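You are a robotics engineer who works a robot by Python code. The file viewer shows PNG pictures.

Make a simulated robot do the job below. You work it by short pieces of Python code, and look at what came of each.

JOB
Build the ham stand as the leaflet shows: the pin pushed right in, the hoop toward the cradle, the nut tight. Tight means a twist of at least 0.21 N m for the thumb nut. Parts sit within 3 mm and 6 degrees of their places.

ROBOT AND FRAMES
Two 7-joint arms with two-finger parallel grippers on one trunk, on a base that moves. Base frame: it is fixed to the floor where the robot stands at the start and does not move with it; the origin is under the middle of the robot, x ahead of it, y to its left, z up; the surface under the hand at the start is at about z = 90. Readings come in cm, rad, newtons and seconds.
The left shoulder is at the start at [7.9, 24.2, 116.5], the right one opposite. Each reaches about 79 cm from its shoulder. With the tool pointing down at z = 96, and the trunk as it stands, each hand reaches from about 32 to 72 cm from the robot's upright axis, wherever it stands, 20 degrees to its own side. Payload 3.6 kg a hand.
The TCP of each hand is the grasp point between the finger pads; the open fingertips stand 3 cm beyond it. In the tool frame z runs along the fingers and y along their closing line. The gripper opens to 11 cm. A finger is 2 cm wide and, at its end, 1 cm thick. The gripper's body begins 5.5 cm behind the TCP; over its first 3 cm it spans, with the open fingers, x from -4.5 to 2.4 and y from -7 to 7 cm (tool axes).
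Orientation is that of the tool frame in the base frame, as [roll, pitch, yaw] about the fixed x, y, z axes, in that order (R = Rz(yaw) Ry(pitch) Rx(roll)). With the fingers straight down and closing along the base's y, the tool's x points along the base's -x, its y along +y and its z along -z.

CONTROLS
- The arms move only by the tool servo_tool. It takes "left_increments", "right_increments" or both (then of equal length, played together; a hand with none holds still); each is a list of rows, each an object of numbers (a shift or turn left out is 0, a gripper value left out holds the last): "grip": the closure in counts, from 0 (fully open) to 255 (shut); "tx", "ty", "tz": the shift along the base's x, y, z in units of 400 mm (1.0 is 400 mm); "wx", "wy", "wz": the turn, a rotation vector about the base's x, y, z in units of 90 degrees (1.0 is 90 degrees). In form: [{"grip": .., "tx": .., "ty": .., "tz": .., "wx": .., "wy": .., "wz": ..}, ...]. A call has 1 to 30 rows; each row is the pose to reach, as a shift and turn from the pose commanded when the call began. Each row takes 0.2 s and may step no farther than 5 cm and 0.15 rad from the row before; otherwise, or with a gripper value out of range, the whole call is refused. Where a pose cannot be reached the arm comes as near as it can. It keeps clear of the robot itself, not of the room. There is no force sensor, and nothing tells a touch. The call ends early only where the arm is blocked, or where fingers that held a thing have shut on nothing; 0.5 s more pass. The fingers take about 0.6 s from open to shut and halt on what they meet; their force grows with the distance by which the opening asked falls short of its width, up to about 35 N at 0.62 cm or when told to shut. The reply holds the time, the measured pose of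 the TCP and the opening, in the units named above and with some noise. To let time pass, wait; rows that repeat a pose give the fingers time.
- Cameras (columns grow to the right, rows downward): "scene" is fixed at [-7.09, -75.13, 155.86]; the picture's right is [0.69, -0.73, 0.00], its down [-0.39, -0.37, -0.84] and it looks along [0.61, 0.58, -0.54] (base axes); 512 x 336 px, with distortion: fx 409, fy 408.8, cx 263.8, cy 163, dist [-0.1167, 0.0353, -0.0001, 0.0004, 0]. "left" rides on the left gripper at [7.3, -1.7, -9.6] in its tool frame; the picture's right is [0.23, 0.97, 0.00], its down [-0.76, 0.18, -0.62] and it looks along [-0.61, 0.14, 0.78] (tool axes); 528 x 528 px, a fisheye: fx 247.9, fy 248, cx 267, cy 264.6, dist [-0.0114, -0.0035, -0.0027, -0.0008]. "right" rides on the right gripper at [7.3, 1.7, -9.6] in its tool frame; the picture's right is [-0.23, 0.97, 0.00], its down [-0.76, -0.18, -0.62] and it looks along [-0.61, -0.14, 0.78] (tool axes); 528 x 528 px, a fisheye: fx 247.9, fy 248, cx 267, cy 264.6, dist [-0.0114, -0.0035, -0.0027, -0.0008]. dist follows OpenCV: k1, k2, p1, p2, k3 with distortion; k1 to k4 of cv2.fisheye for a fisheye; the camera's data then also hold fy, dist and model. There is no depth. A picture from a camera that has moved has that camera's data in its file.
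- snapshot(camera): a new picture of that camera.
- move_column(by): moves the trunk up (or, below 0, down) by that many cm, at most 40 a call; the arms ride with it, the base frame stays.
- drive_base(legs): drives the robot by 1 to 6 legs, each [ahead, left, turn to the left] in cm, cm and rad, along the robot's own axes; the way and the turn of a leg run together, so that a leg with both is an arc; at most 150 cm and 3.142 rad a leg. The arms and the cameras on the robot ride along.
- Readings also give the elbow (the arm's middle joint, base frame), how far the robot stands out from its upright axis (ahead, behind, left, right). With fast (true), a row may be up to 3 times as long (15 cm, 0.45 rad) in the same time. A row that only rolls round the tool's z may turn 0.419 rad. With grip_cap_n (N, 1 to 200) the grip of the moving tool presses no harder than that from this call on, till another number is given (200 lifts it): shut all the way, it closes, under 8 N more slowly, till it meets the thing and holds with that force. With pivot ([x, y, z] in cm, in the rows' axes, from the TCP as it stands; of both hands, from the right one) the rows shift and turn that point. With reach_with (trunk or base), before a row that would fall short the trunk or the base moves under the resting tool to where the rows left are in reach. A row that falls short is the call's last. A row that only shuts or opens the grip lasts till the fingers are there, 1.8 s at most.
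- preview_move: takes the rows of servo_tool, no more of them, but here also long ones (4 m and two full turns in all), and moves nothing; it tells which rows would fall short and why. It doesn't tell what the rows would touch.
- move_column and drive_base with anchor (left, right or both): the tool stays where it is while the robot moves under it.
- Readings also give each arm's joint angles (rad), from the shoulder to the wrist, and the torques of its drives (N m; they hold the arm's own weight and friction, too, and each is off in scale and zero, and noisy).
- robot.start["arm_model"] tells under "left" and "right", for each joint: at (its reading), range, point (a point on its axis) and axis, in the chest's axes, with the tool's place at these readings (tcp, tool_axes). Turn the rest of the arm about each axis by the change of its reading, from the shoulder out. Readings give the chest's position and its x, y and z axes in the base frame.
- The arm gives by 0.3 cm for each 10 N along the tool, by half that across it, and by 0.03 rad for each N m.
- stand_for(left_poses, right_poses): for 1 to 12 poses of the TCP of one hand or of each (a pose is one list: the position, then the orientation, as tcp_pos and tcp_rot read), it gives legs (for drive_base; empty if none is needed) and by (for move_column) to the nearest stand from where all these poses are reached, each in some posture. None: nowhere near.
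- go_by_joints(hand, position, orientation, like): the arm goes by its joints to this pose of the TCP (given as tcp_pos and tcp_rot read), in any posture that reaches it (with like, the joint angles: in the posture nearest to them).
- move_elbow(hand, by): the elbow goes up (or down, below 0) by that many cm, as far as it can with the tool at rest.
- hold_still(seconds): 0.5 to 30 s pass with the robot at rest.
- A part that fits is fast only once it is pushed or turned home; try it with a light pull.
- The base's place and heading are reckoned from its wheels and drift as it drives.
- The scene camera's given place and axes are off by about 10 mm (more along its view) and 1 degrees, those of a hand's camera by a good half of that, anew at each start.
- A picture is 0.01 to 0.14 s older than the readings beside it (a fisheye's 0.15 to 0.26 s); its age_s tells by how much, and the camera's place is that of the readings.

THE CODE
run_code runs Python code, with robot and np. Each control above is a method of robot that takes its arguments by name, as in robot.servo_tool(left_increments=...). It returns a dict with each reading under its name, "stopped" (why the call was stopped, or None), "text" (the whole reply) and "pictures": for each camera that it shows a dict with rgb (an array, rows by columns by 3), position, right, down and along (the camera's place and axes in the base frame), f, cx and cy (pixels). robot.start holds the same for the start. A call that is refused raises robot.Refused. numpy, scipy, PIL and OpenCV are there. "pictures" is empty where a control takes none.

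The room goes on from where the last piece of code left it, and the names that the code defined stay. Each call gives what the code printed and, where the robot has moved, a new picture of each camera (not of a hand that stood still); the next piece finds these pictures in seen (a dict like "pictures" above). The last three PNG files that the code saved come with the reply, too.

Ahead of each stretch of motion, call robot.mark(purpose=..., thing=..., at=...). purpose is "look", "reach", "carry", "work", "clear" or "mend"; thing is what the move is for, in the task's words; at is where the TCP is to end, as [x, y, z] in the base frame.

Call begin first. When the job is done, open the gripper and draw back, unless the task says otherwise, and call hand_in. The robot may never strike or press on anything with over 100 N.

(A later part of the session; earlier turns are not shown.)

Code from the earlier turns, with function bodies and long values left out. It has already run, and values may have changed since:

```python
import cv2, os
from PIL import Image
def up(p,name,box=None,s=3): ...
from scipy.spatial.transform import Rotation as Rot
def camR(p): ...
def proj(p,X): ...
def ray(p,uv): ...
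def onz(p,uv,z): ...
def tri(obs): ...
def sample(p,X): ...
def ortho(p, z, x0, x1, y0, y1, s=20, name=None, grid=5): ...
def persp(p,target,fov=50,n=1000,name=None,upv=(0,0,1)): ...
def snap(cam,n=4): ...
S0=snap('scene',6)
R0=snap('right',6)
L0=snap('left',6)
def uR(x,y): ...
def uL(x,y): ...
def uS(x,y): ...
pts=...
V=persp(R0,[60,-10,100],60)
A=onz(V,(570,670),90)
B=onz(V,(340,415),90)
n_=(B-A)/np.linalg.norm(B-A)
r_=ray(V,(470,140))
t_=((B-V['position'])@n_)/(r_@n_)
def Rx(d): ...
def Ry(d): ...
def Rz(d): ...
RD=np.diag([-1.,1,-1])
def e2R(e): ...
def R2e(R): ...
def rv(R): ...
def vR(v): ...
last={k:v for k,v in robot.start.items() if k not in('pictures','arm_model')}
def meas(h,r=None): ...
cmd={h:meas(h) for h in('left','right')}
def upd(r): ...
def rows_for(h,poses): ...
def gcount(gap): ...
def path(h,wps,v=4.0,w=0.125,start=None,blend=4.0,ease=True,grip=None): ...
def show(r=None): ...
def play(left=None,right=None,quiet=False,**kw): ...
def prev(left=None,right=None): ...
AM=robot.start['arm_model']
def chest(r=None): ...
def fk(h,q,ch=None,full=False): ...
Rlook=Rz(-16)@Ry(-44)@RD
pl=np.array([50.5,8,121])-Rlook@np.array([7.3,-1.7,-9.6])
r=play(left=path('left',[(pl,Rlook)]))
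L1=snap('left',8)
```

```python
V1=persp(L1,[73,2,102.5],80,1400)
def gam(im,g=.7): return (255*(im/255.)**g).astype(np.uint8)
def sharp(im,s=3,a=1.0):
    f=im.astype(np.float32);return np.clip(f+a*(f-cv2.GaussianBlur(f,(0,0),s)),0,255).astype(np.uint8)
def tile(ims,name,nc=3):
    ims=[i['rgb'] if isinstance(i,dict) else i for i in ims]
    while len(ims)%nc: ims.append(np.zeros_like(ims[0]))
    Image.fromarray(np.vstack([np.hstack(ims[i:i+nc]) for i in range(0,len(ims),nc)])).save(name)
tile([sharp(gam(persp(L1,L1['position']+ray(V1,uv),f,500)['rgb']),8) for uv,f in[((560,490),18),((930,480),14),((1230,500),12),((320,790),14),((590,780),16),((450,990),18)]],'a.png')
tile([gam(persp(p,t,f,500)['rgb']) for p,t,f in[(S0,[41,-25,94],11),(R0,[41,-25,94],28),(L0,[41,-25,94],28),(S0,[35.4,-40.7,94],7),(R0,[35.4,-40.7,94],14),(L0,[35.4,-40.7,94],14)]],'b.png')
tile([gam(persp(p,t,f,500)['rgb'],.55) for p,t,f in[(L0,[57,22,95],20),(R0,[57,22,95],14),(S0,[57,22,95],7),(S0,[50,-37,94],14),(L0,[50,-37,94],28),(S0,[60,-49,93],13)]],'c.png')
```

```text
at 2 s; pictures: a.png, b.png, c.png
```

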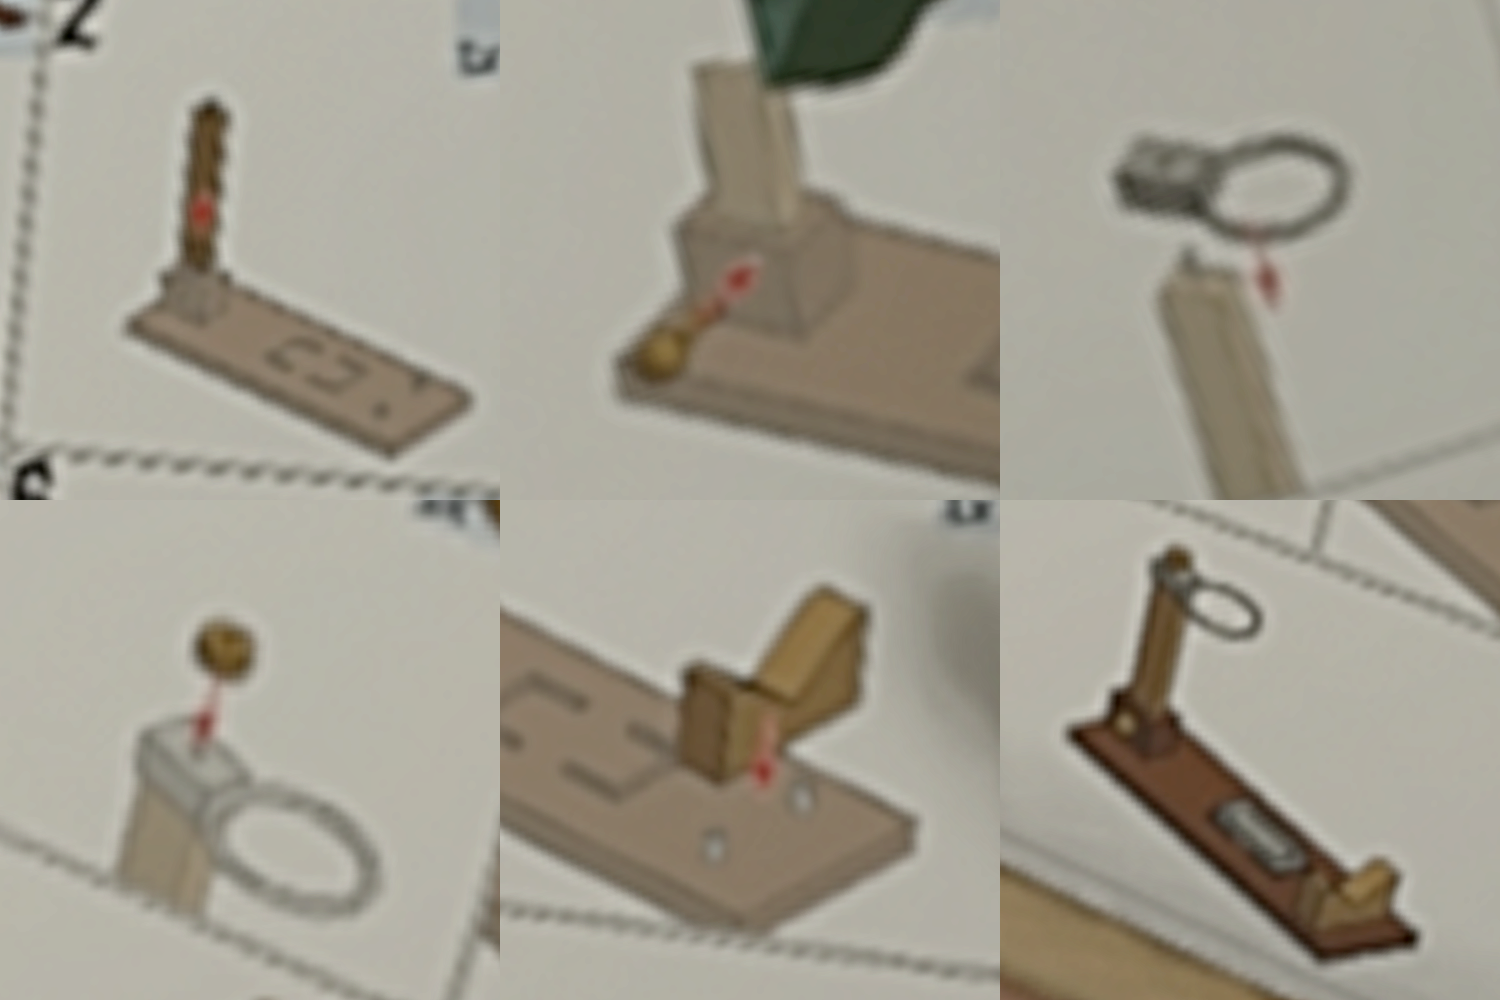

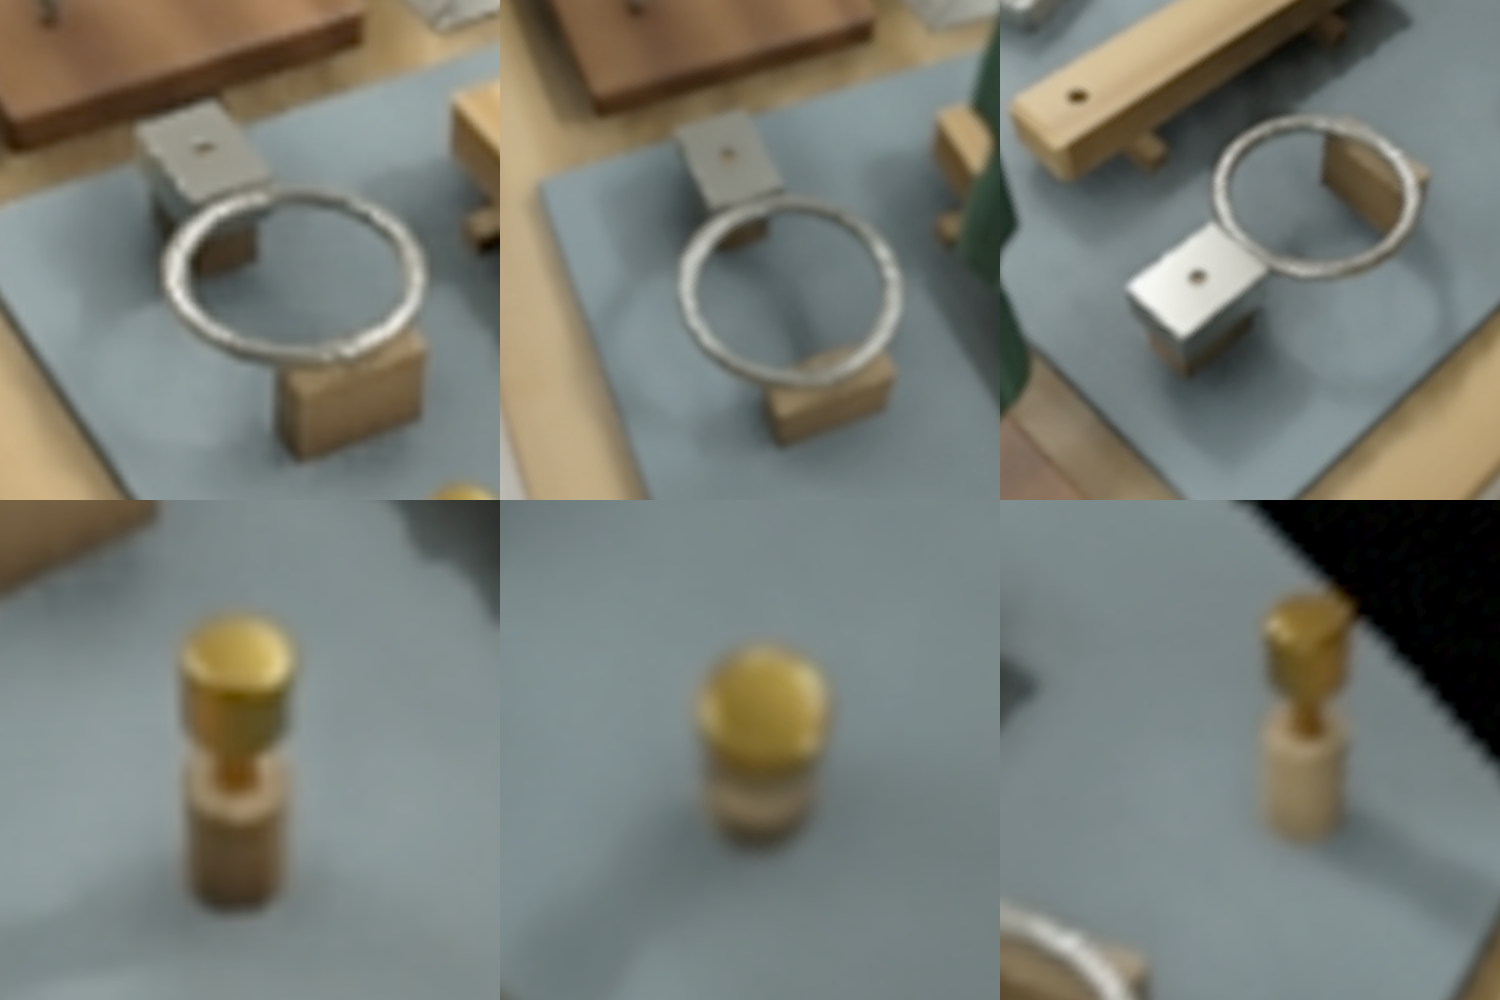

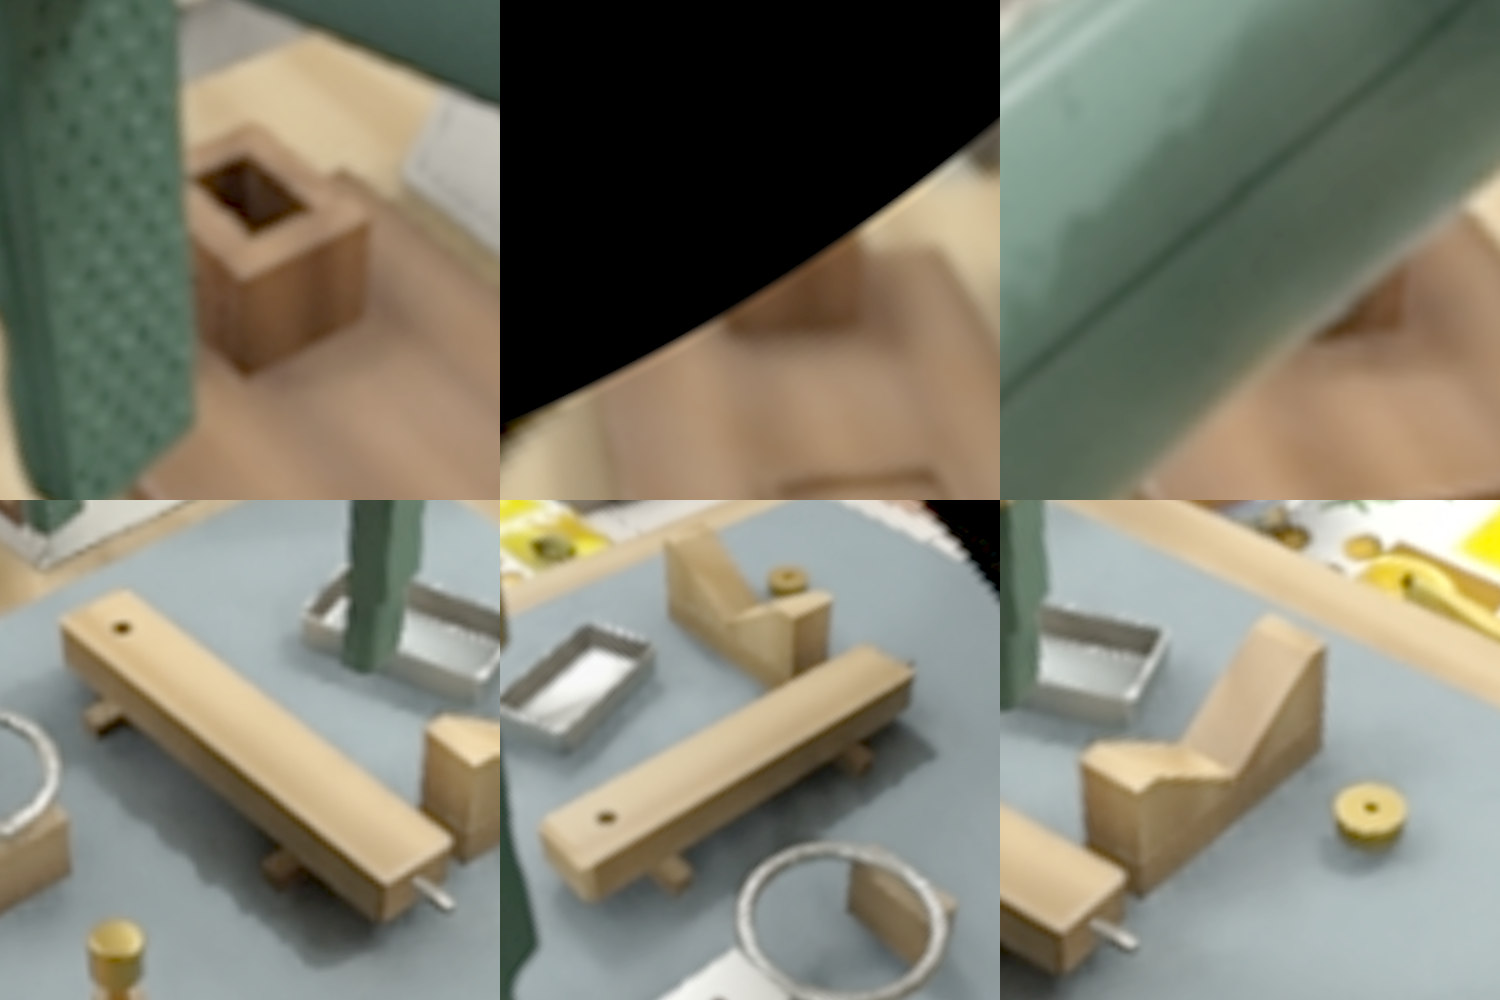

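```python
for p,r,h in[(L0,robot.start,'left'),(L1,last,'left'),(R0,robot.start,'right')]:
    t,R=meas(h,r);print(R.T@(p['position']-t),'\n',(R.T@camR(p)).T.round(4).tolist(), p['position'])
Rb=snap('right',1);print(Rb['position'],camR(Rb)-camR(R0))
print({k:v for k,v in seen['left'].items() if k!='rgb'})
S1=snap('scene',8)
ortho(R0,94.5,28,70,-60,-15,s=28,name='a.png');ortho(S1,94.5,28,70,-60,-15,s=28,name='b.png');ortho(L0,94.5,28,70,-60,-15,s=28,name='c.png');
```

```text
[ 7.431 -1.861 -9.646] 
 [[0.2288, 0.9734, -0.0003], [-0.7622, 0.179, -0.622], [-0.6055, 0.1425, 0.7829]] [ 27.47  -2.56 128.48]
[ 7.26  -1.593 -9.621] 
 [[0.2267, 0.974, 0.0014], [-0.7607, 0.1779, -0.6243], [-0.6081, 0.1405, 0.7812]] [ 50.49   7.95 121.09]
[ 7.211  1.851 -9.539] 
 [[-0.227, 0.9738, 0.0008], [-0.7612, -0.1769, -0.6239], [-0.6075, -0.1423, 0.7814]] [ 26.76 -44.02 129.27]
[ 26.76 -44.04 129.27] [[ 0.  0. -0.]
 [ 0. -0.  0.]
 [-0. -0. -0.]]
{'position': array([ 50.49,   7.95, 121.09]), 'right': array([ 0.111,  0.982, -0.155]), 'down': array([0.161, 0.136, 0.978]), 'along': array([ 0.981, -0.134, -0.143]), 'f': 247.9, 'cx': 267.0, 'cy': 264.6, 'fy': 248.0, 'dist': array([-0.011, -0.004, -0.003, -0.001]), 'model': 'fisheye', 'age_s': 0.21}
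at 2 s; pictures: a.png, b.png, c.png
```

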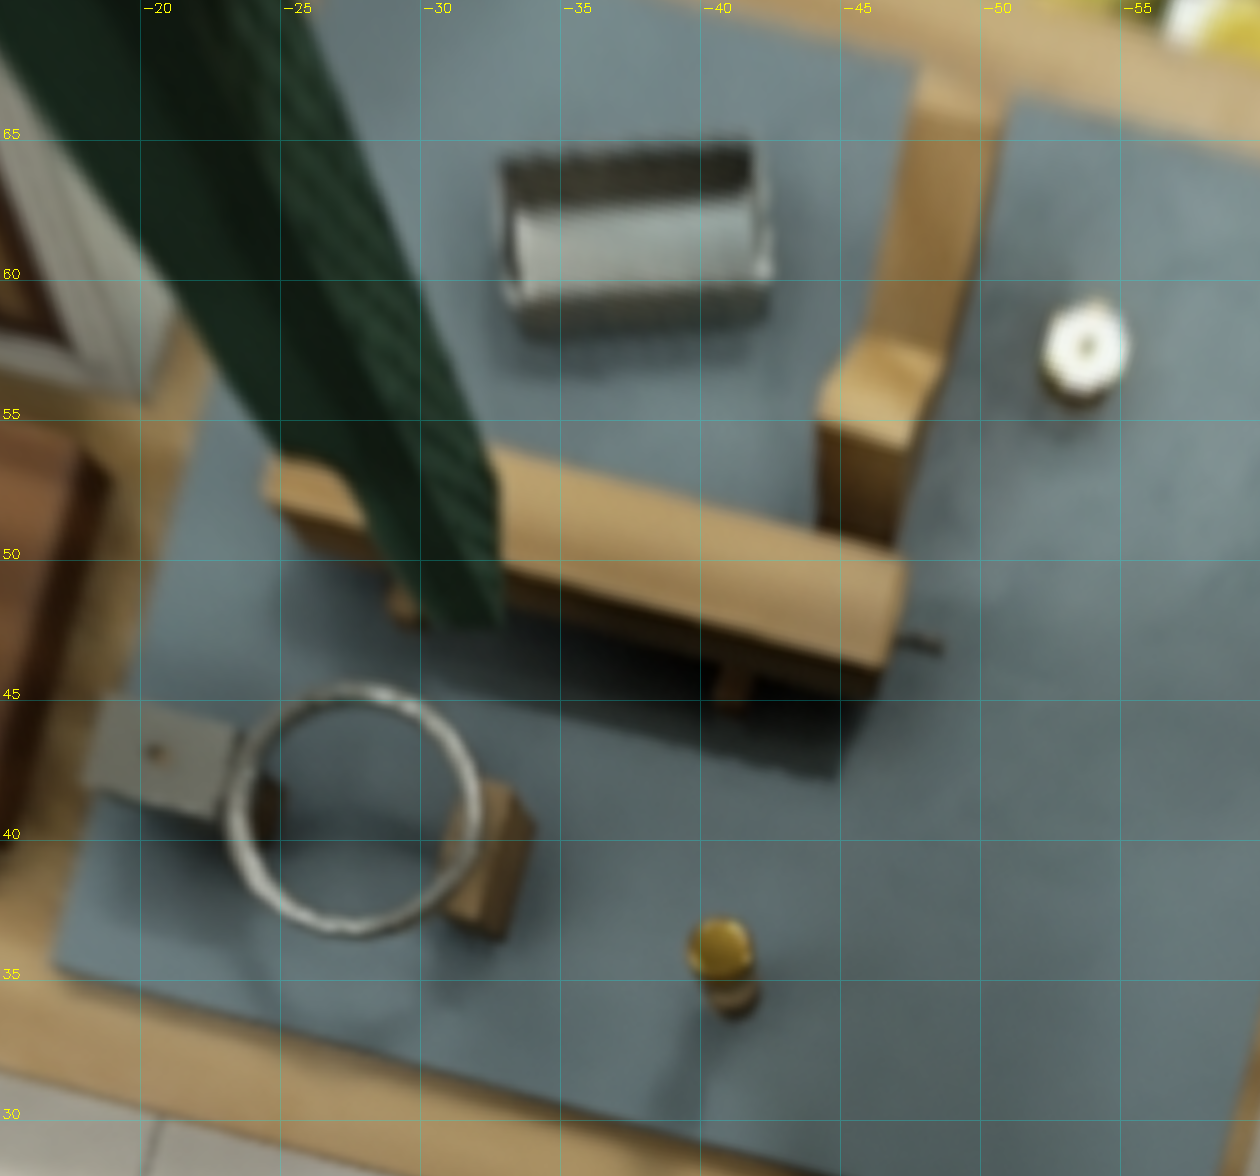

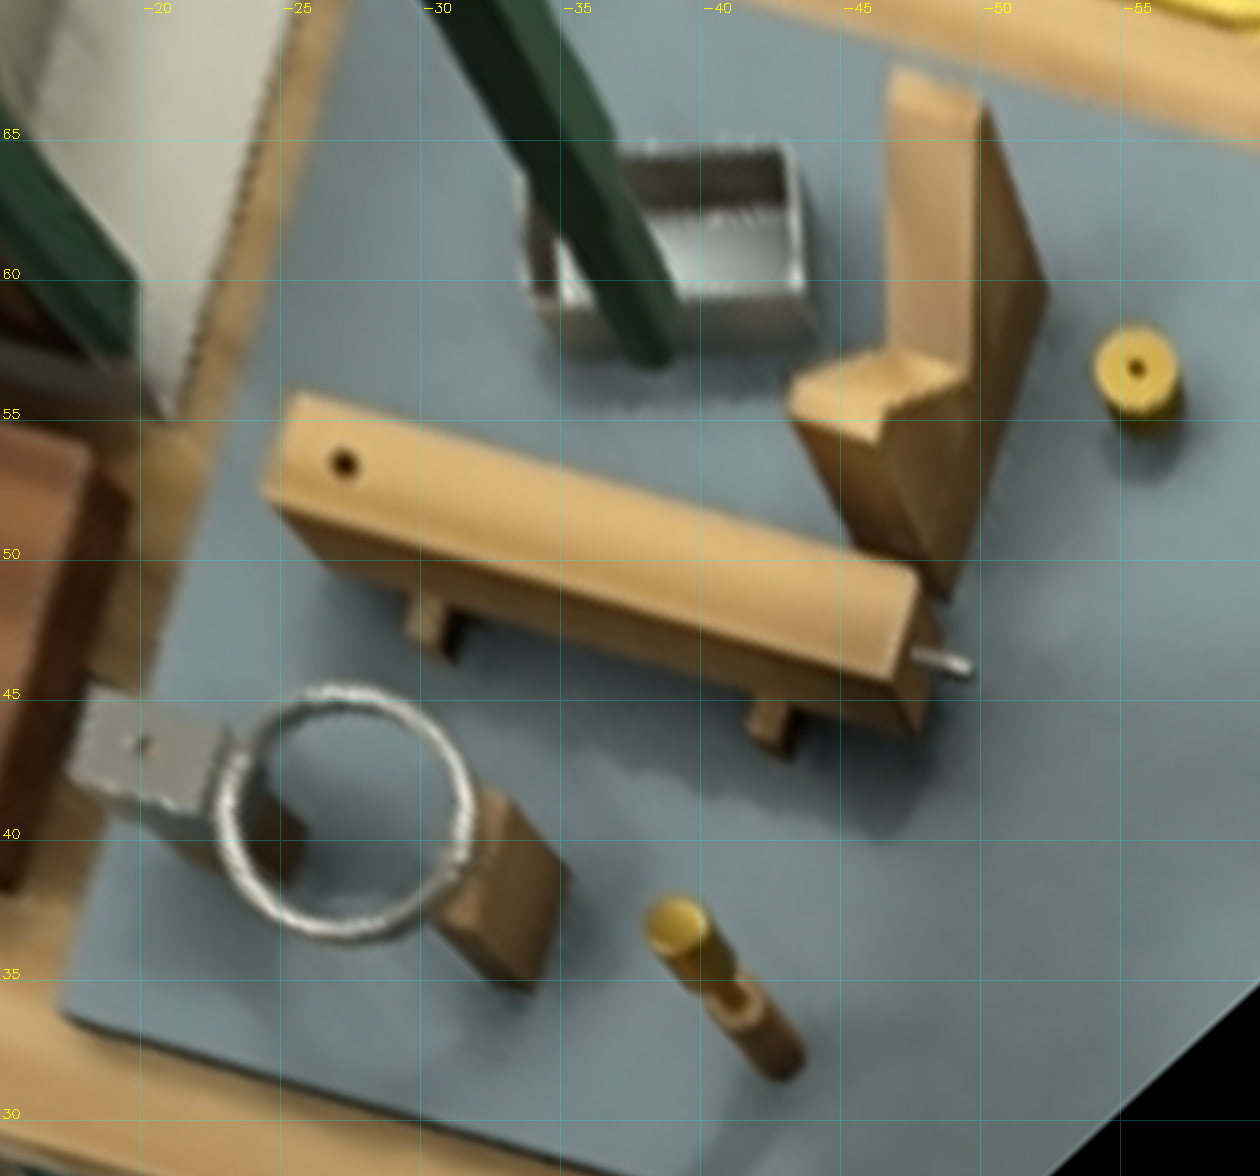

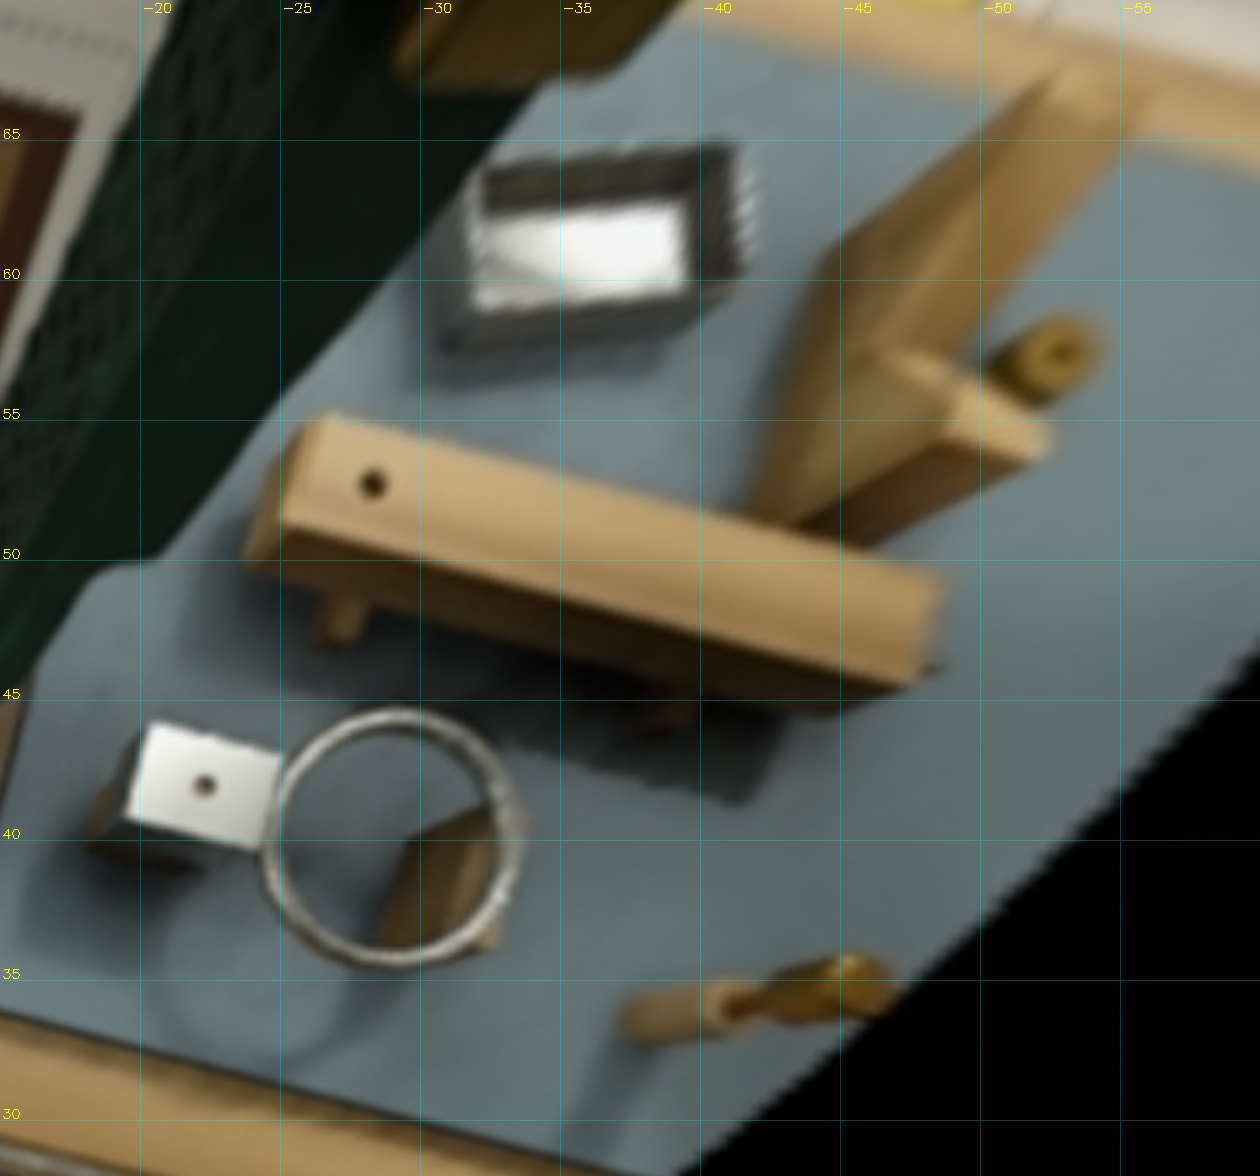

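```python
TH=-14.8
U=Rz(TH)@np.array([1.,0,0]);Vv=Rz(TH)@np.array([0,1.,0]);Z=np.array([0,0,1.])
def frame(z,x):
    z=np.array(z,float);z/=np.linalg.norm(z);x=np.array(x,float);x=x-z*(x@z);x/=np.linalg.norm(x)
    return np.array([x,np.cross(z,x),z]).T
sn=lambda d:np.sin(np.radians(d));cs=lambda d:np.cos(np.radians(d))
def ik(h,p,R,q0,ch,it=60):
    q=np.array(q0,float);rg=np.array(AM[h]['range']);mid=rg.mean(1);hf=(rg[:,1]-rg[:,0])/2
    for i in range(it):
        t,Q,P,Ax=fk(h,q,ch,True)
        e=np.r_[(p-t)/30,rv(R@Q.T)]
        J=np.r_[np.cross(Ax,t-P).T/30,Ax.T]
        Ji=J.T@np.linalg.inv(J@J.T+1e-4*np.eye(6))
        mg=hf-np.abs(q-mid);g=-np.sign(q-mid)*np.clip(.45-mg,0,1)*.15
        dq=Ji@e+(np.eye(7)-Ji@J)@g*(i<4)
        dq*=min(1,.3/(np.abs(dq).max()+1e-9))
        q=np.clip(q+dq,rg[:,0],rg[:,1])
        if i>=4 and np.linalg.norm(e)<1e-3:break
    return q,np.linalg.norm(e),(hf-np.abs(q-mid)).min(),P
def chest_at(x,y,hd):
    cp,cR=chest(robot.start);return np.array([x,y,0])+Rz(hd)@cp,Rz(hd)@cR
def simulate(h,keys,ch,q0=None,verbose=True):
    q=np.array(q0 if q0 is not None else last[h+'_joint angles']);st=fk(h,q,ch);st=(st[0],Rot.from_matrix(st[1]).as_matrix());out=[]
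    for nm,p,R in keys:
        me=0;mm=9
        for a,b,_ in path(h,[(p,R)],start=st,v=5,w=.2):
            q,e,m,P=ik(h,a,b,q,ch,20);me=max(me,e);mm=min(mm,m)
        st=(np.array(p,float),R);out.append(q)
        if verbose: print('%-9s'%nm,q.round(2),'err %.3f margin %.2f'%(me,mm),'elbow',P[3].round(0),'wrist',P[5].round(0))
    return out
SK=np.array([57.7,22.5,0])
def Rfwd(t): return frame(cs(t)*U-sn(t)*Z,-Z)
def Rpostpick(t): return frame(sn(t)*Vv-cs(t)*Z,Vv)
def Rtilt(az,t):  # tilted t from straight down toward azimuth az, camera on the upper side
    d=Rz(az)@np.array([1.,0,0]);return frame(sn(t)*d-cs(t)*Z,d)
keys=[('postpick',[51,-35.5,94],Rpostpick(20)),('lift',[48,-30,110],Rpostpick(20)),('postins',SK+Z*110,Rfwd(20)),('postin2',SK+Z*103,Rfwd(20)),('back',SK-8*U+Z*106,Rfwd(25)),
('pinpick',[35.4,-40.7,98],Rtilt(-105,50)),('pinup',[35.4,-40.7,108],Rtilt(-105,50)),('pinpre',SK-11*U+Z*96,Rfwd(50)),('pinin',SK-5*U+Z*96,Rfwd(50)),
('hooppick',[41.8,-21.6,97],Rz(TH)@RD),('hoopon',SK+Z*121,Rz(TH)@RD),('nutpick',[58.5,-54.5,94],Rz(TH)@RD),('nuton',SK+Z*121,Rz(TH)@RD),('cradle',[56,-47,96],Rz(TH)@RD),('cradleon',[49,-10,99],Rz(TH)@RD),('tray',[64,-37,94],Rz(-87)@RD),('trayon',[52,3,96],Rz(TH-90)@RD)]
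for st in[(2,3,28),(3,6,25)]:
    print(st);simulate('right',keys,chest_at(*st))
print(robot.stand_for(right_poses=[list(map(float,np.r_[p,R2e(R)])) for n,p,R in keys if n in('postpick','postins','pinpick','pinpre','hoopon','nutpick','tray')]))
```

```text
(2, 3, 28)
postpick  [1.52 0.33 1.63 1.89 0.7  2.65 2.15] err 0.000 margin 0.18 elbow [ 51. -13. 110.] wrist [ 49. -42. 112.]
lift      [2.07 0.14 1.35 2.07 0.28 2.45 2.28] err 0.000 margin 0.29 elbow [ 49.  -7. 127.] wrist [ 46. -36. 128.]
postins   [ 1.1  -0.15 -0.79  1.59  1.18  2.76  2.9 ] err 0.297 margin 0.00 elbow [ 40.   3. 100.] wrist [ 40.  27. 117.]
postin2   [ 1.11 -0.01 -1.03  1.56  1.28  2.86  3.  ] err 0.099 margin 0.00 elbow [42.  0. 99.] wrist [ 40.  27. 110.]
back      [ 0.86 -0.37 -0.77  1.63  0.91  2.74  2.86] err 0.000 margin 0.00 elbow [32.  6. 96.] wrist [ 33.  29. 114.]
pinpick   [ 0.35  0.04  1.1   2.51  1.12  2.51 -0.56] err 0.399 margin 0.00 elbow [ 28. -15.  86.] wrist [ 40. -27. 110.]
pinup     [ 0.83  0.25  1.02  2.51  0.9   2.32 -0.95] err 0.087 margin 0.00 elbow [ 42. -14.  94.] wrist [ 41. -27. 120.]
pinpre    [ 0.7  -0.4  -0.64  1.61  1.05  2.86  2.87] err 0.686 margin 0.00 elbow [28.  5. 94.] wrist [ 36.  28. 110.]
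pinin     [ 0.83 -0.29 -0.6   1.56  1.31  2.8   2.97] err 0.000 margin 0.00 elbow [33.  4. 95.] wrist [ 41.  27. 111.]
hooppick  [ 1.3  -0.33  1.28  2.51  0.58  2.64  0.63] err 0.529 margin 0.00 elbow [ 42.   5. 105.] wrist [ 44. -22. 116.]
hoopon    [ 2.08 -0.4   1.39  1.19  0.2   2.86  2.2 ] err 1.145 margin 0.00 elbow [ 41.   7. 127.] wrist [ 66.   0. 139.]
nutpick   [1.2  0.82 1.39 1.01 1.35 2.32 1.32] err 0.901 margin 0.00 elbow [ 47. -29. 107.] wrist [ 59. -55. 113.]
nuton     [ 2.08 -0.4   1.39  1.18  0.2   2.86  2.2 ] err 0.907 margin 0.00 elbow [ 41.   7. 127.] wrist [ 66.   0. 139.]
cradle    [1.33 0.54 1.41 1.48 1.04 2.42 1.03] err 0.923 margin 0.00 elbow [ 50. -20. 107.] wrist [ 56. -47. 115.]
cradleon  [ 1.22 -0.4   0.95  2.36  0.34  2.86  0.99] err 0.341 margin 0.00 elbow [ 39.   7. 103.] wrist [ 48. -15. 120.]
tray      [1.18 0.36 1.18 1.43 1.1  2.69 2.49] err 0.225 margin 0.00 elbow [ 48. -15. 102.] wrist [ 64. -37. 113.]
trayon    [ 1.05 -0.4   0.68  2.17  0.36  2.86  3.  ] err 0.772 margin 0.00 elbow [ 37.   6. 100.] wrist [ 53.  -8. 119.]
(3, 6, 25)
postpick  [1.52 0.35 1.62 1.82 0.7  2.64 2.15] err 0.000 margin 0.19 elbow [ 51. -13. 110.] wrist [ 49. -42. 112.]
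lift      [2.08 0.16 1.37 2.02 0.28 2.45 2.26] err 0.000 margin 0.30 elbow [ 49.  -8. 127.] wrist [ 46. -36. 128.]
postins   [ 1.04 -0.17 -0.79  1.68  1.14  2.74  2.85] err 0.316 margin 0.00 elbow [40.  4. 98.] wrist [ 40.  27. 117.]
postin2   [ 1.04 -0.02 -1.    1.66  1.23  2.86  3.  ] err 0.026 margin 0.00 elbow [42.  1. 98.] wrist [ 40.  27. 110.]
back      [ 0.79 -0.38 -0.8   1.72  0.9   2.71  2.82] err 0.000 margin 0.02 elbow [31.  7. 95.] wrist [ 33.  29. 114.]
pinpick   [ 0.34  0.08  1.12  2.51  1.2   2.49 -0.55] err 0.409 margin 0.00 elbow [ 28. -14.  86.] wrist [ 39. -27. 110.]
pinup     [ 0.82  0.28  1.04  2.51  0.96  2.34 -0.96] err 0.034 margin 0.00 elbow [ 42. -14.  94.] wrist [ 40. -27. 120.]
pinpre    [ 0.62 -0.4  -0.67  1.7   0.99  2.86  2.8 ] err 0.664 margin 0.00 elbow [28.  6. 92.] wrist [ 36.  28. 110.]
pinin     [ 0.75 -0.31 -0.61  1.66  1.25  2.8   2.89] err 0.015 margin 0.00 elbow [32.  5. 94.] wrist [ 41.  27. 111.]
hooppick  [ 1.32 -0.29  1.29  2.51  0.6   2.62  0.57] err 0.521 margin 0.00 elbow [ 44.   5. 105.] wrist [ 43. -22. 116.]
hoopon    [ 2.08 -0.4   1.39  1.51  0.09  2.86  2.02] err 1.249 margin 0.00 elbow [ 42.   8. 127.] wrist [ 63.  -8. 137.]
nutpick   [1.21 0.87 1.34 0.88 1.43 2.27 1.39] err 1.103 margin 0.00 elbow [ 46. -29. 108.] wrist [ 59. -55. 113.]
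nuton     [ 2.08 -0.4   1.39  1.5   0.1   2.86  2.02] err 1.120 margin 0.00 elbow [ 42.   8. 127.] wrist [ 63.  -8. 137.]
cradle    [1.33 0.56 1.39 1.41 1.07 2.42 1.05] err 1.111 margin 0.00 elbow [ 49. -20. 107.] wrist [ 56. -47. 115.]
cradleon  [ 1.23 -0.4   0.96  2.37  0.34  2.86  0.91] err 0.319 margin 0.00 elbow [ 40.   8. 104.] wrist [ 48. -15. 120.]
tray      [1.17 0.38 1.14 1.37 1.14 2.69 2.49] err 0.205 margin 0.00 elbow [ 48. -15. 102.] wrist [ 64. -37. 113.]
trayon    [ 1.03 -0.4   0.66  2.21  0.35  2.86  2.96] err 0.797 margin 0.00 elbow [38.  7. 99.] wrist [ 52.  -8. 119.]
{'stopped': None, 'text': 'legs: [[7.5, 7.5, 0.0], [0.0, 0.0, 0.524]]\nby: 10.0', 'legs': [[7.5, 7.5, 0.0], [0.0, 0.0, 0.524]], 'by': 10.0, 'pictures': {}}
at 2 s; pictures: scene
```

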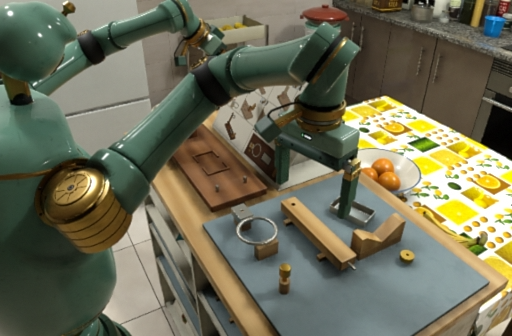

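```python
def rotm(a,th):
    th=np.asarray(th,float)[...,None,None];K=np.array([[0,-a[2],a[1]],[a[2],0,-a[0]],[-a[1],a[0],0]])
    return np.eye(3)+np.sin(th)*K+(1-np.cos(th))*(K@K)
def ang(a,u,v):
    u=u-(u@a)[...,None]*a;v=v-(v@a)[...,None]*a
    return np.arctan2(np.cross(u,v)@a,(u*v).sum(-1))
def dec3(R,a,b,c,sg):
    q=R@c;ab=a@b;n=np.cross(a,b)
    al=(ab*(b@c)-q@a)/(ab*ab-1);be=(ab*(q@a)-b@c)/(ab*ab-1)
    g2=(1-al**2-be**2-2*al*be*ab)/(n@n)
    z=al[:,None]*a+be[:,None]*b+(sg*np.sqrt(np.maximum(g2,0)))[:,None]*n
    t2=ang(b,np.broadcast_to(c,z.shape),z);t1=ang(a,z,q)
    R3=np.swapaxes(rotm(a,t1)@rotm(b,t2),1,2)@R;w=np.cross(b,c)
    t3=ang(c,np.broadcast_to(w,z.shape),R3@w)
    return np.stack([t1,t2,t3],1),g2>0
PSI=np.radians(np.arange(-180,180,5.))
def allik(h,p,R,ch):
    m=AM[h];Ax=np.array(m['axis']);Ax/=np.linalg.norm(Ax,axis=1)[:,None];Pt=np.array(m['point']);at=np.array(m['at']);rg=np.array(m['range'])
    T0=Rot.from_matrix(np.array(m['tool_axes']).T).as_matrix()
    Rc=ch[1].T@R;W=ch[1].T@(np.array(p)-ch[0])-19.0*Rc[:,2];S=Pt[1]
    g=np.linspace(rg[3,0],rg[3,1],200);Ws=Pt[3]+rotm(Ax[3],g-at[3])@(Pt[5]-Pt[3]);D=np.linalg.norm(Ws-S,axis=1);d=np.linalg.norm(W-S)
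    k=D.argmax()
    if d>D.max() or d<D.min(): return np.zeros((0,7)),np.zeros(0),d,np.zeros((0,3))
    q4=np.interp(-d,-D[k:],g[k:]);R4=rotm(Ax[3],q4-at[3]);w0=Pt[3]+R4@(Pt[5]-Pt[3])-S;w0/=np.linalg.norm(w0);w=(W-S)/d
    c=np.cross(w0,w);Rs=rotm(w,PSI)@rotm(c/np.linalg.norm(c),np.arctan2(np.linalg.norm(c),w0@w))
    out=[];E=[]
    el=ch[0]+(S+Rs@(Pt[3]-S))@ch[1].T
    for s1 in(1,-1):
        a,ok=dec3(Rs,*Ax[:3],s1)
        for s2 in(1,-1):
            b,ok2=dec3(np.swapaxes(Rs@R4,1,2)@Rc@T0.T,*Ax[4:],s2)
            out.append((np.c_[a,np.full(len(a),q4-at[3]),b]+at)[ok&ok2]);E.append(el[ok&ok2])
    q=(np.vstack(out)+np.pi)%(2*np.pi)-np.pi;E=np.vstack(E)
    mg=np.minimum(q-rg[:,0],rg[:,1]-q).min(1);ok=mg>0
    return q[ok],mg[ok],d,E[ok]
def chest_at(x,y,hd,dz=0):
    f=max(0,1-dz/30.)
    return np.array([x,y,0])+Rz(hd)@np.array([6.05*f,0,116.83+dz]),Rz(hd)@Ry(9.5*f)
def report(h,keys,ch):
    for nm,p,R in keys:
        q,mg,d,E=allik(h,p,R,ch);s='%-9s d %.1f '%(nm,d)
        for sg in(1,-1):
            k=q[:,5]*sg>0
            if k.any():
                i=np.argmax(mg[k]);s+=' | %s m%.2f q3[%.1f,%.1f] n%d'%(q[k][i].round(1),mg[k][i],q[k,2].min(),q[k,2].max(),k.sum())
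            else: s+=' | none'
        print(s)
m=AM['right'];Ax=np.array(m['axis']);Pt=np.array(m['point']);g=np.array([.035,.2,.4,.6,.8,1,1.5,2,2.5]);print(np.linalg.norm(Pt[3]+rotm(Ax[3],g-m['at'][3])@(Pt[5]-Pt[3])-Pt[1],axis=1))
keys2=keys+[('pin%d'%a,[35.4,-40.7,98],Rtilt(a,50)) for a in(-60,0,45,75,120)]
for st in[(4,4,28,14),(0,0,0,14),(7,22,0,18)]:
    print(st);report('right',keys2,chest_at(*st))
```

```text
[60.092 60.282 59.964 59.047 57.541 55.461 47.903 37.378 24.557]
(4, 4, 28, 14)
postpick  d 44.1  | [ 0.7  1.8 -1.6  1.7 -1.   0.6 -1.7] m0.74 q3[-2.4,2.4] n70 | [ 1.2  0.3  1.9  1.7 -0.3 -2.2  1. ] m0.63 q3[-2.4,2.4] n78
lift      d 34.1  | [-0.7  0.8  1.2  2.1 -2.4  2.2 -1.7] m0.38 q3[-2.0,2.1] n50 | [ 1.6  0.2  1.6  2.1 -0.6 -2.4  0.9] m0.38 q3[-2.0,2.1] n46
postins   d 48.8  | [ 0.8 -0.1 -0.9  1.4  1.5  2.3 -2.7] m0.26 q3[-2.5,-0.5] n27 | [ 0.9 -0.  -1.   1.4  0.3 -2.4  2.3] m0.36 q3[-1.4,-0.5] n15
postin2   d 51.3  | [ 0.9  0.  -1.3  1.3  1.8  2.4 -2.4] m0.43 q3[-2.5,-0.5] n26 | [ 0.9  0.  -1.3  1.3  0.5 -2.4  2.6] m0.41 q3[-1.7,-0.5] n19
back      d 48.8  | [ 0.7 -0.2 -0.9  1.5  1.3  2.5 -2.8] m0.20 q3[-2.5,-0.7] n16 | [ 0.7 -0.2 -1.   1.5  0.3 -2.6  2.4] m0.23 q3[-2.3,-0.7] n17
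pinpick   d 30.5  | [-0.4  0.1  0.8  2.3  1.5  2.6  0.3] m0.23 q3[-1.3,2.5] n49 | [-0.4  0.1  0.8  2.3  0.5 -2.6 -0.7] m0.23 q3[-2.6,2.5] n59
pinup     d 24.9  | [ 0.   0.   1.   2.5  1.1  2.7 -0.4] m0.02 q3[-2.0,2.3] n46 | [ 0.   0.   1.   2.5  0.2 -2.7 -1.3] m0.02 q3[-2.0,2.3] n55
pinpre    d 50.2  | [ 1.  -0.  -1.4  1.4  2.5  2.4 -2.1] m0.38 q3[-2.5,-0.6] n26 | [ 0.8 -0.1 -1.1  1.4  0.8 -2.5  2.6] m0.30 q3[-2.5,-0.6] n21
pinin     d 51.0  | [ 0.9  0.  -1.2  1.3  2.4  2.3 -2.2] m0.42 q3[-2.5,-0.5] n26 | [ 0.9  0.  -1.2  1.3  0.9 -2.3  2.6] m0.42 q3[-2.5,-0.5] n31
hooppick  d 27.2  | [ 1.6 -0.3  2.2  2.4  1.7  1.4  1.2] m0.11 q3[-2.5,2.5] n37 | [-0.8  1.   0.5  2.4  1.6 -1.9  1.8] m0.11 q3[-2.5,2.5] n43
hoopon    d 54.0  | [ 1.8  0.2 -1.6  1.1 -2.1  2.1 -2.2] m0.65 q3[-2.5,-1.1] n18 | [ 1.7  0.2 -1.3  1.1  2.3 -2.3  2.5] m0.52 q3[-2.3,-1.0] n17
nutpick   d 58.1  | [0.6 0.8 1.4 0.7 2.1 2.  1.8] m0.70 q3[-2.4,2.5] n52 | [-0.2  1.3  0.   0.7  2.  -1.4  0.3] m0.70 q3[-2.4,2.5] n58
nuton     d 54.0  | [ 1.8  0.2 -1.6  1.1 -2.1  2.1 -2.2] m0.65 q3[-2.5,-1.1] n18 | [ 1.7  0.2 -1.3  1.1  2.3 -2.3  2.5] m0.52 q3[-2.3,-1.0] n17
cradle    d 50.8  | [1.1 0.5 1.7 1.3 1.5 2.  1.4] m0.87 q3[-2.4,2.4] n77 | [ 1.1  0.5  1.7  1.3 -0.4 -2.  -0.4] m0.87 q3[-2.4,2.4] n88
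cradleon  d 32.1  | [ 0.7  1.3 -1.   2.2 -2.5  1.7 -2.1] m0.30 q3[-2.4,2.5] n22 | [ 0.7  1.3 -1.   2.2  1.7 -1.7  2.2] m0.30 q3[-2.4,2.5] n27
tray      d 52.4  | [ 0.8  1.5 -1.2  1.2 -1.8  1.3 -1.8] m1.04 q3[-2.5,2.5] n38 | [ 0.5  1.4 -0.8  1.2  2.  -1.3  2.1] m0.89 q3[-2.5,2.5] n66
trayon    d 40.0  | [ 1.5  0.9 -1.9  1.9 -2.2  1.4 -0.1] m0.63 q3[-2.5,0.3] n18 | [ 0.7  0.7 -0.9  1.9  1.7 -2.2 -2.4] m0.63 q3[-2.5,-0.4] n21
pin-60    d 25.7  | [-1.1  0.3  0.6  2.5  2.4  1.6  1.1] m0.06 q3[-2.6,2.5] n31 | [-1.1  0.3  0.6  2.5  0.2 -1.6 -1.1] m0.06 q3[-2.6,2.6] n47
pin0      d 32.9  | [2.  1.3 2.1 2.2 1.4 2.  2.4] m0.33 q3[-2.5,2.5] n45 | [ 2.   1.3  2.1  2.2 -0.4 -2.   0.7] m0.33 q3[-2.5,2.5] n49
pin45     d 41.8  | [2.2 1.3 1.9 1.8 0.8 1.8 2.4] m0.61 q3[-2.4,2.4] n41 | [-0.4  1.8 -1.6  1.8 -1.3 -1.7  0.4] m0.71 q3[-2.4,2.4] n42
pin75     d 46.3  | [2.3 1.3 1.9 1.6 0.5 1.7 2.4] m0.60 q3[-2.3,2.3] n46 | [-0.2  1.8 -1.7  1.6 -1.9 -1.5  0.4] m0.74 q3[-2.3,2.3] n42
pin120    d 49.1  | [-0.7  1.9 -1.   1.4 -0.2  1.5  2.5] m0.48 q3[-2.2,2.3] n38 | [ 2.5  1.2  2.1  1.4 -2.4 -1.5  0.3] m0.44 q3[-2.3,2.3] n40
(0, 0, 0, 14)
postpick  d 51.2  | [ 1.2  1.  -1.5  1.3 -1.7  1.2 -1.4] m1.06 q3[-2.5,2.6] n39 | [ 1.4  1.  -1.8  1.3  2.2 -1.1  2.3] m0.68 q3[-2.5,2.6] n57
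lift      d 43.0  | [ 1.7  1.1 -1.7  1.7 -1.8  1.4 -1.1] m0.77 q3[-2.5,2.5] n30 | [ 2.1  1.  -2.2  1.7  2.3 -1.2  2.7] m0.34 q3[-2.5,2.5] n25
postins   d 63.8  | none | none
postin2   d 65.7  | none | none
back      d 62.4  | none | none
pinpick   d 39.8  | [ 0.2 -0.1  0.2  1.9  1.1  2.4  0.3] m0.30 q3[-2.5,0.4] n12 | [ 1.5  0.9 -2.1  1.9  2.  -2.4  0.7] m0.43 q3[-2.5,0.4] n15
pinup     d 35.7  | [ 0.4 -0.2  0.2  2.1  0.8  2.5 -0.1] m0.21 q3[-2.5,0.7] n12 | [ 1.9  0.9 -2.3  2.1  2.3 -2.5  0.8] m0.27 q3[-2.5,0.7] n13
pinpre    d 63.9  | none | none
pinin     d 65.6  | none | none
hooppick  d 39.6  | [ 1.5  0.8 -1.9  1.9 -2.2  1.4 -2.1] m0.61 q3[-2.5,-0.4] n16 | [ 1.4  0.8 -1.8  1.9  1.7 -1.5  1.8] m0.61 q3[-2.5,-0.4] n21
hoopon    d 70.9  | none | none
nutpick   d 63.9  | none | none
nuton     d 70.9  | none | none
cradle    d 57.9  | [1.  0.2 0.5 0.8 2.2 2.1 2.2] m0.64 q3[-2.5,2.5] n52 | [ 1.4  0.8 -1.7  0.8  2.1 -1.5  0.7] m0.72 q3[-2.5,2.5] n58
cradleon  d 47.8  | [ 1.5  0.4 -1.8  1.5 -2.1  1.5 -2.2] m0.73 q3[-2.5,-0.0] n21 | [ 1.4  0.4 -1.6  1.5  1.9 -1.7  1.9] m0.82 q3[-2.5,-0.0] n27
tray      d 62.8  | none | none
trayon    d 56.4  | [ 1.3 -0.1 -1.6  0.9 -2.4  1.7 -0.8] m0.34 q3[-2.5,-0.4] n24 | [ 1.2 -0.1 -1.2  0.9  1.6 -1.9 -2.9] m0.08 q3[-2.5,-0.7] n16
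pin-60    d 31.0  | [ 0.4  1.1 -0.9  2.3  2.3  2.4  1.1] m0.26 q3[-2.3,0.4] n29 | [ 0.4  1.1 -0.9  2.3  0.9 -2.4 -0.3] m0.26 q3[-2.6,0.4] n31
pin0      d 30.6  | [-0.9  2.1 -0.3  2.3  2.2  1.1  2.3] m0.24 q3[-2.2,2.5] n30 | [-0.7  0.9  0.3  2.3  0.5 -0.8 -2.3] m0.24 q3[-2.2,2.5] n49
pin45     d 39.2  | [-0.5  0.9  0.4  1.9 -1.8  1.1 -1.3] m0.59 q3[-2.5,2.5] n48 | [-0.5  0.9  0.4  1.9  2.  -1.1  2.4] m0.59 q3[-2.5,2.5] n51
pin75     d 45.3  | [-0.3  1.3 -0.   1.6 -1.3  1.3 -2. ] m0.88 q3[-2.5,2.5] n42 | [-0.1  0.7  0.4  1.6  2.3 -2.   2.4] m0.56 q3[-0.7,2.5] n43
pin120    d 51.7  | [1.5 0.1 2.1 1.3 0.4 2.4 1.9] m0.47 q3[-2.5,2.6] n25 | [ 1.5  0.1  2.1  1.3 -1.  -2.4  0.6] m0.47 q3[-1.3,2.6] n20
(7, 22, 0, 18)
postpick  d 59.5  | [ 1.1  1.  -1.5  0.5 -1.4  1.4 -2.4] m0.49 q3[-2.5,2.6] n44 | [ 1.   1.  -1.2  0.5  2.3 -1.5  1.6] m0.49 q3[-1.9,2.6] n53
lift      d 49.4  | [ 1.1  1.4 -1.2  1.4 -1.8  1.6 -1.9] m1.10 q3[-2.4,2.5] n45 | [ 0.5  1.3 -0.4  1.4  2.3 -1.9  2.4] m0.61 q3[-2.4,2.5] n48
postins   d 45.1  | [ 1.1  0.1 -1.6  1.6  2.1  2.3 -2.3] m0.48 q3[-2.5,-0.6] n27 | [ 1.1  0.1 -1.6  1.6  0.6 -2.3  2.5] m0.48 q3[-2.1,-0.6] n26
postin2   d 48.3  | [ 0.9  0.1 -1.6  1.5  2.1  2.1 -2.1] m0.46 q3[-2.2,-0.6] n27 | [ 0.9  0.1 -1.6  1.5  0.3 -2.1  2.4] m0.46 q3[-2.2,-0.6] n26
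back      d 43.3  | [ 0.8  0.  -1.5  1.7  1.8  2.4 -2.5] m0.42 q3[-2.2,-0.7] n27 | [ 0.8  0.  -1.5  1.7  0.5 -2.4  2.5] m0.42 q3[-2.4,-0.7] n25
pinpick   d 44.4  | [0.  0.4 0.4 1.7 2.  2.  0.7] m0.81 q3[-2.5,2.4] n46 | [ 1.   1.4 -1.7  1.7  1.3 -1.8 -0.1] m0.83 q3[-2.5,2.5] n55
pinup     d 39.8  | [0.2 0.3 0.6 1.9 1.7 2.2 0.2] m0.62 q3[-0.4,2.5] n59 | [ 0.2  0.3  0.6  1.9  0.1 -2.2 -1.5] m0.62 q3[-2.5,2.5] n67
pinpre    d 45.7  | [ 0.8  0.  -1.5  1.6  2.4  2.2 -2.2] m0.44 q3[-2.5,-0.7] n25 | [ 0.8  0.  -1.6  1.6  0.8 -2.2  2.5] m0.44 q3[-2.4,-0.7] n31
pinin     d 48.1  | [ 0.7  0.  -1.3  1.5  2.4  2.  -2.3] m0.43 q3[-2.6,-0.6] n26 | [ 0.9  0.1 -1.6  1.5  0.8 -1.9  2.4] m0.46 q3[-2.6,-0.6] n33
hooppick  d 40.7  | [ 1.6  1.3 -2.2  1.9 -2.1  1.1 -2.6] m0.36 q3[-2.4,2.6] n52 | [ 0.3  1.3 -0.6  1.9  1.6 -1.6  1.2] m0.66 q3[-2.4,2.6] n61
hoopon    d 52.8  | [ 1.7  0.1 -1.5  1.2 -2.2  2.  -2.4] m0.49 q3[-2.5,-1.2] n19 | [ 1.7  0.1 -1.5  1.2  2.3 -2.   2. ] m0.49 q3[-2.3,-0.9] n19
nutpick   d 73.7  | none | none
nuton     d 52.8  | [ 1.7  0.1 -1.5  1.2 -2.2  2.  -2.4] m0.49 q3[-2.5,-1.2] n19 | [ 1.7  0.1 -1.5  1.2  2.3 -2.   2. ] m0.49 q3[-2.3,-0.9] n19
cradle    d 66.3  | none | none
cradleon  d 41.9  | [ 1.5  1.  -1.9  1.8 -2.2  1.3 -2.4] m0.58 q3[-2.5,2.5] n27 | [ 1.2  1.  -1.6  1.8  1.7 -1.5  1.5] m0.71 q3[-2.5,2.5] n31
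tray      d 66.8  | none | none
trayon    d 45.5  | [ 1.4  0.6 -1.8  1.6 -2.2  1.4 -0.6] m0.64 q3[-2.6,0.2] n29 | [ 0.4 -0.2  0.1  1.6  0.7 -2.5  2.7] m0.16 q3[-1.8,0.2] n19
pin-60    d 39.4  | [ 0.3 -0.1  1.2  1.9  2.8  1.2 -0.6] m0.10 q3[0.3,2.5] n52 | [-0.5  0.6  0.5  1.9  0.4 -1.2 -1.7] m0.60 q3[-2.5,2.5] n62
pin0      d 46.7  | [-0.4  0.5  0.9  1.6 -2.1  1.2 -1.3] m0.73 q3[-2.5,2.1] n53 | [ 0.2  1.7 -1.4  1.6 -1.6 -0.6  0.5] m0.84 q3[-2.5,2.5] n89
pin45     d 56.3  | [-0.3  1.   0.4  0.9 -1.6  1.7 -2.3] m0.68 q3[-2.6,2.6] n43 | [-0.   0.8  0.8  0.9  2.2 -2.1  2.1] m0.71 q3[-2.6,2.6] n43
pin75     d 61.5  | none | none
pin120    d 64.8  | none | none
at 2 s; pictures: none, as the robot has not moved
```

```python
ortho(L0,0,-40,130,-70,130,s=6,name='a.png',grid=10)
a=ortho(L0,12,-20,50,-45,50,s=8,grid=10);b=ortho(R0,12,-20,50,-45,50,s=8,grid=10)
tile([gam(a),gam(b)],'b.png',2)
persp(L1,[70,60,100],90,900,name='c.png');
```

```text
at 2 s; pictures: a.png, b.png, c.png
```

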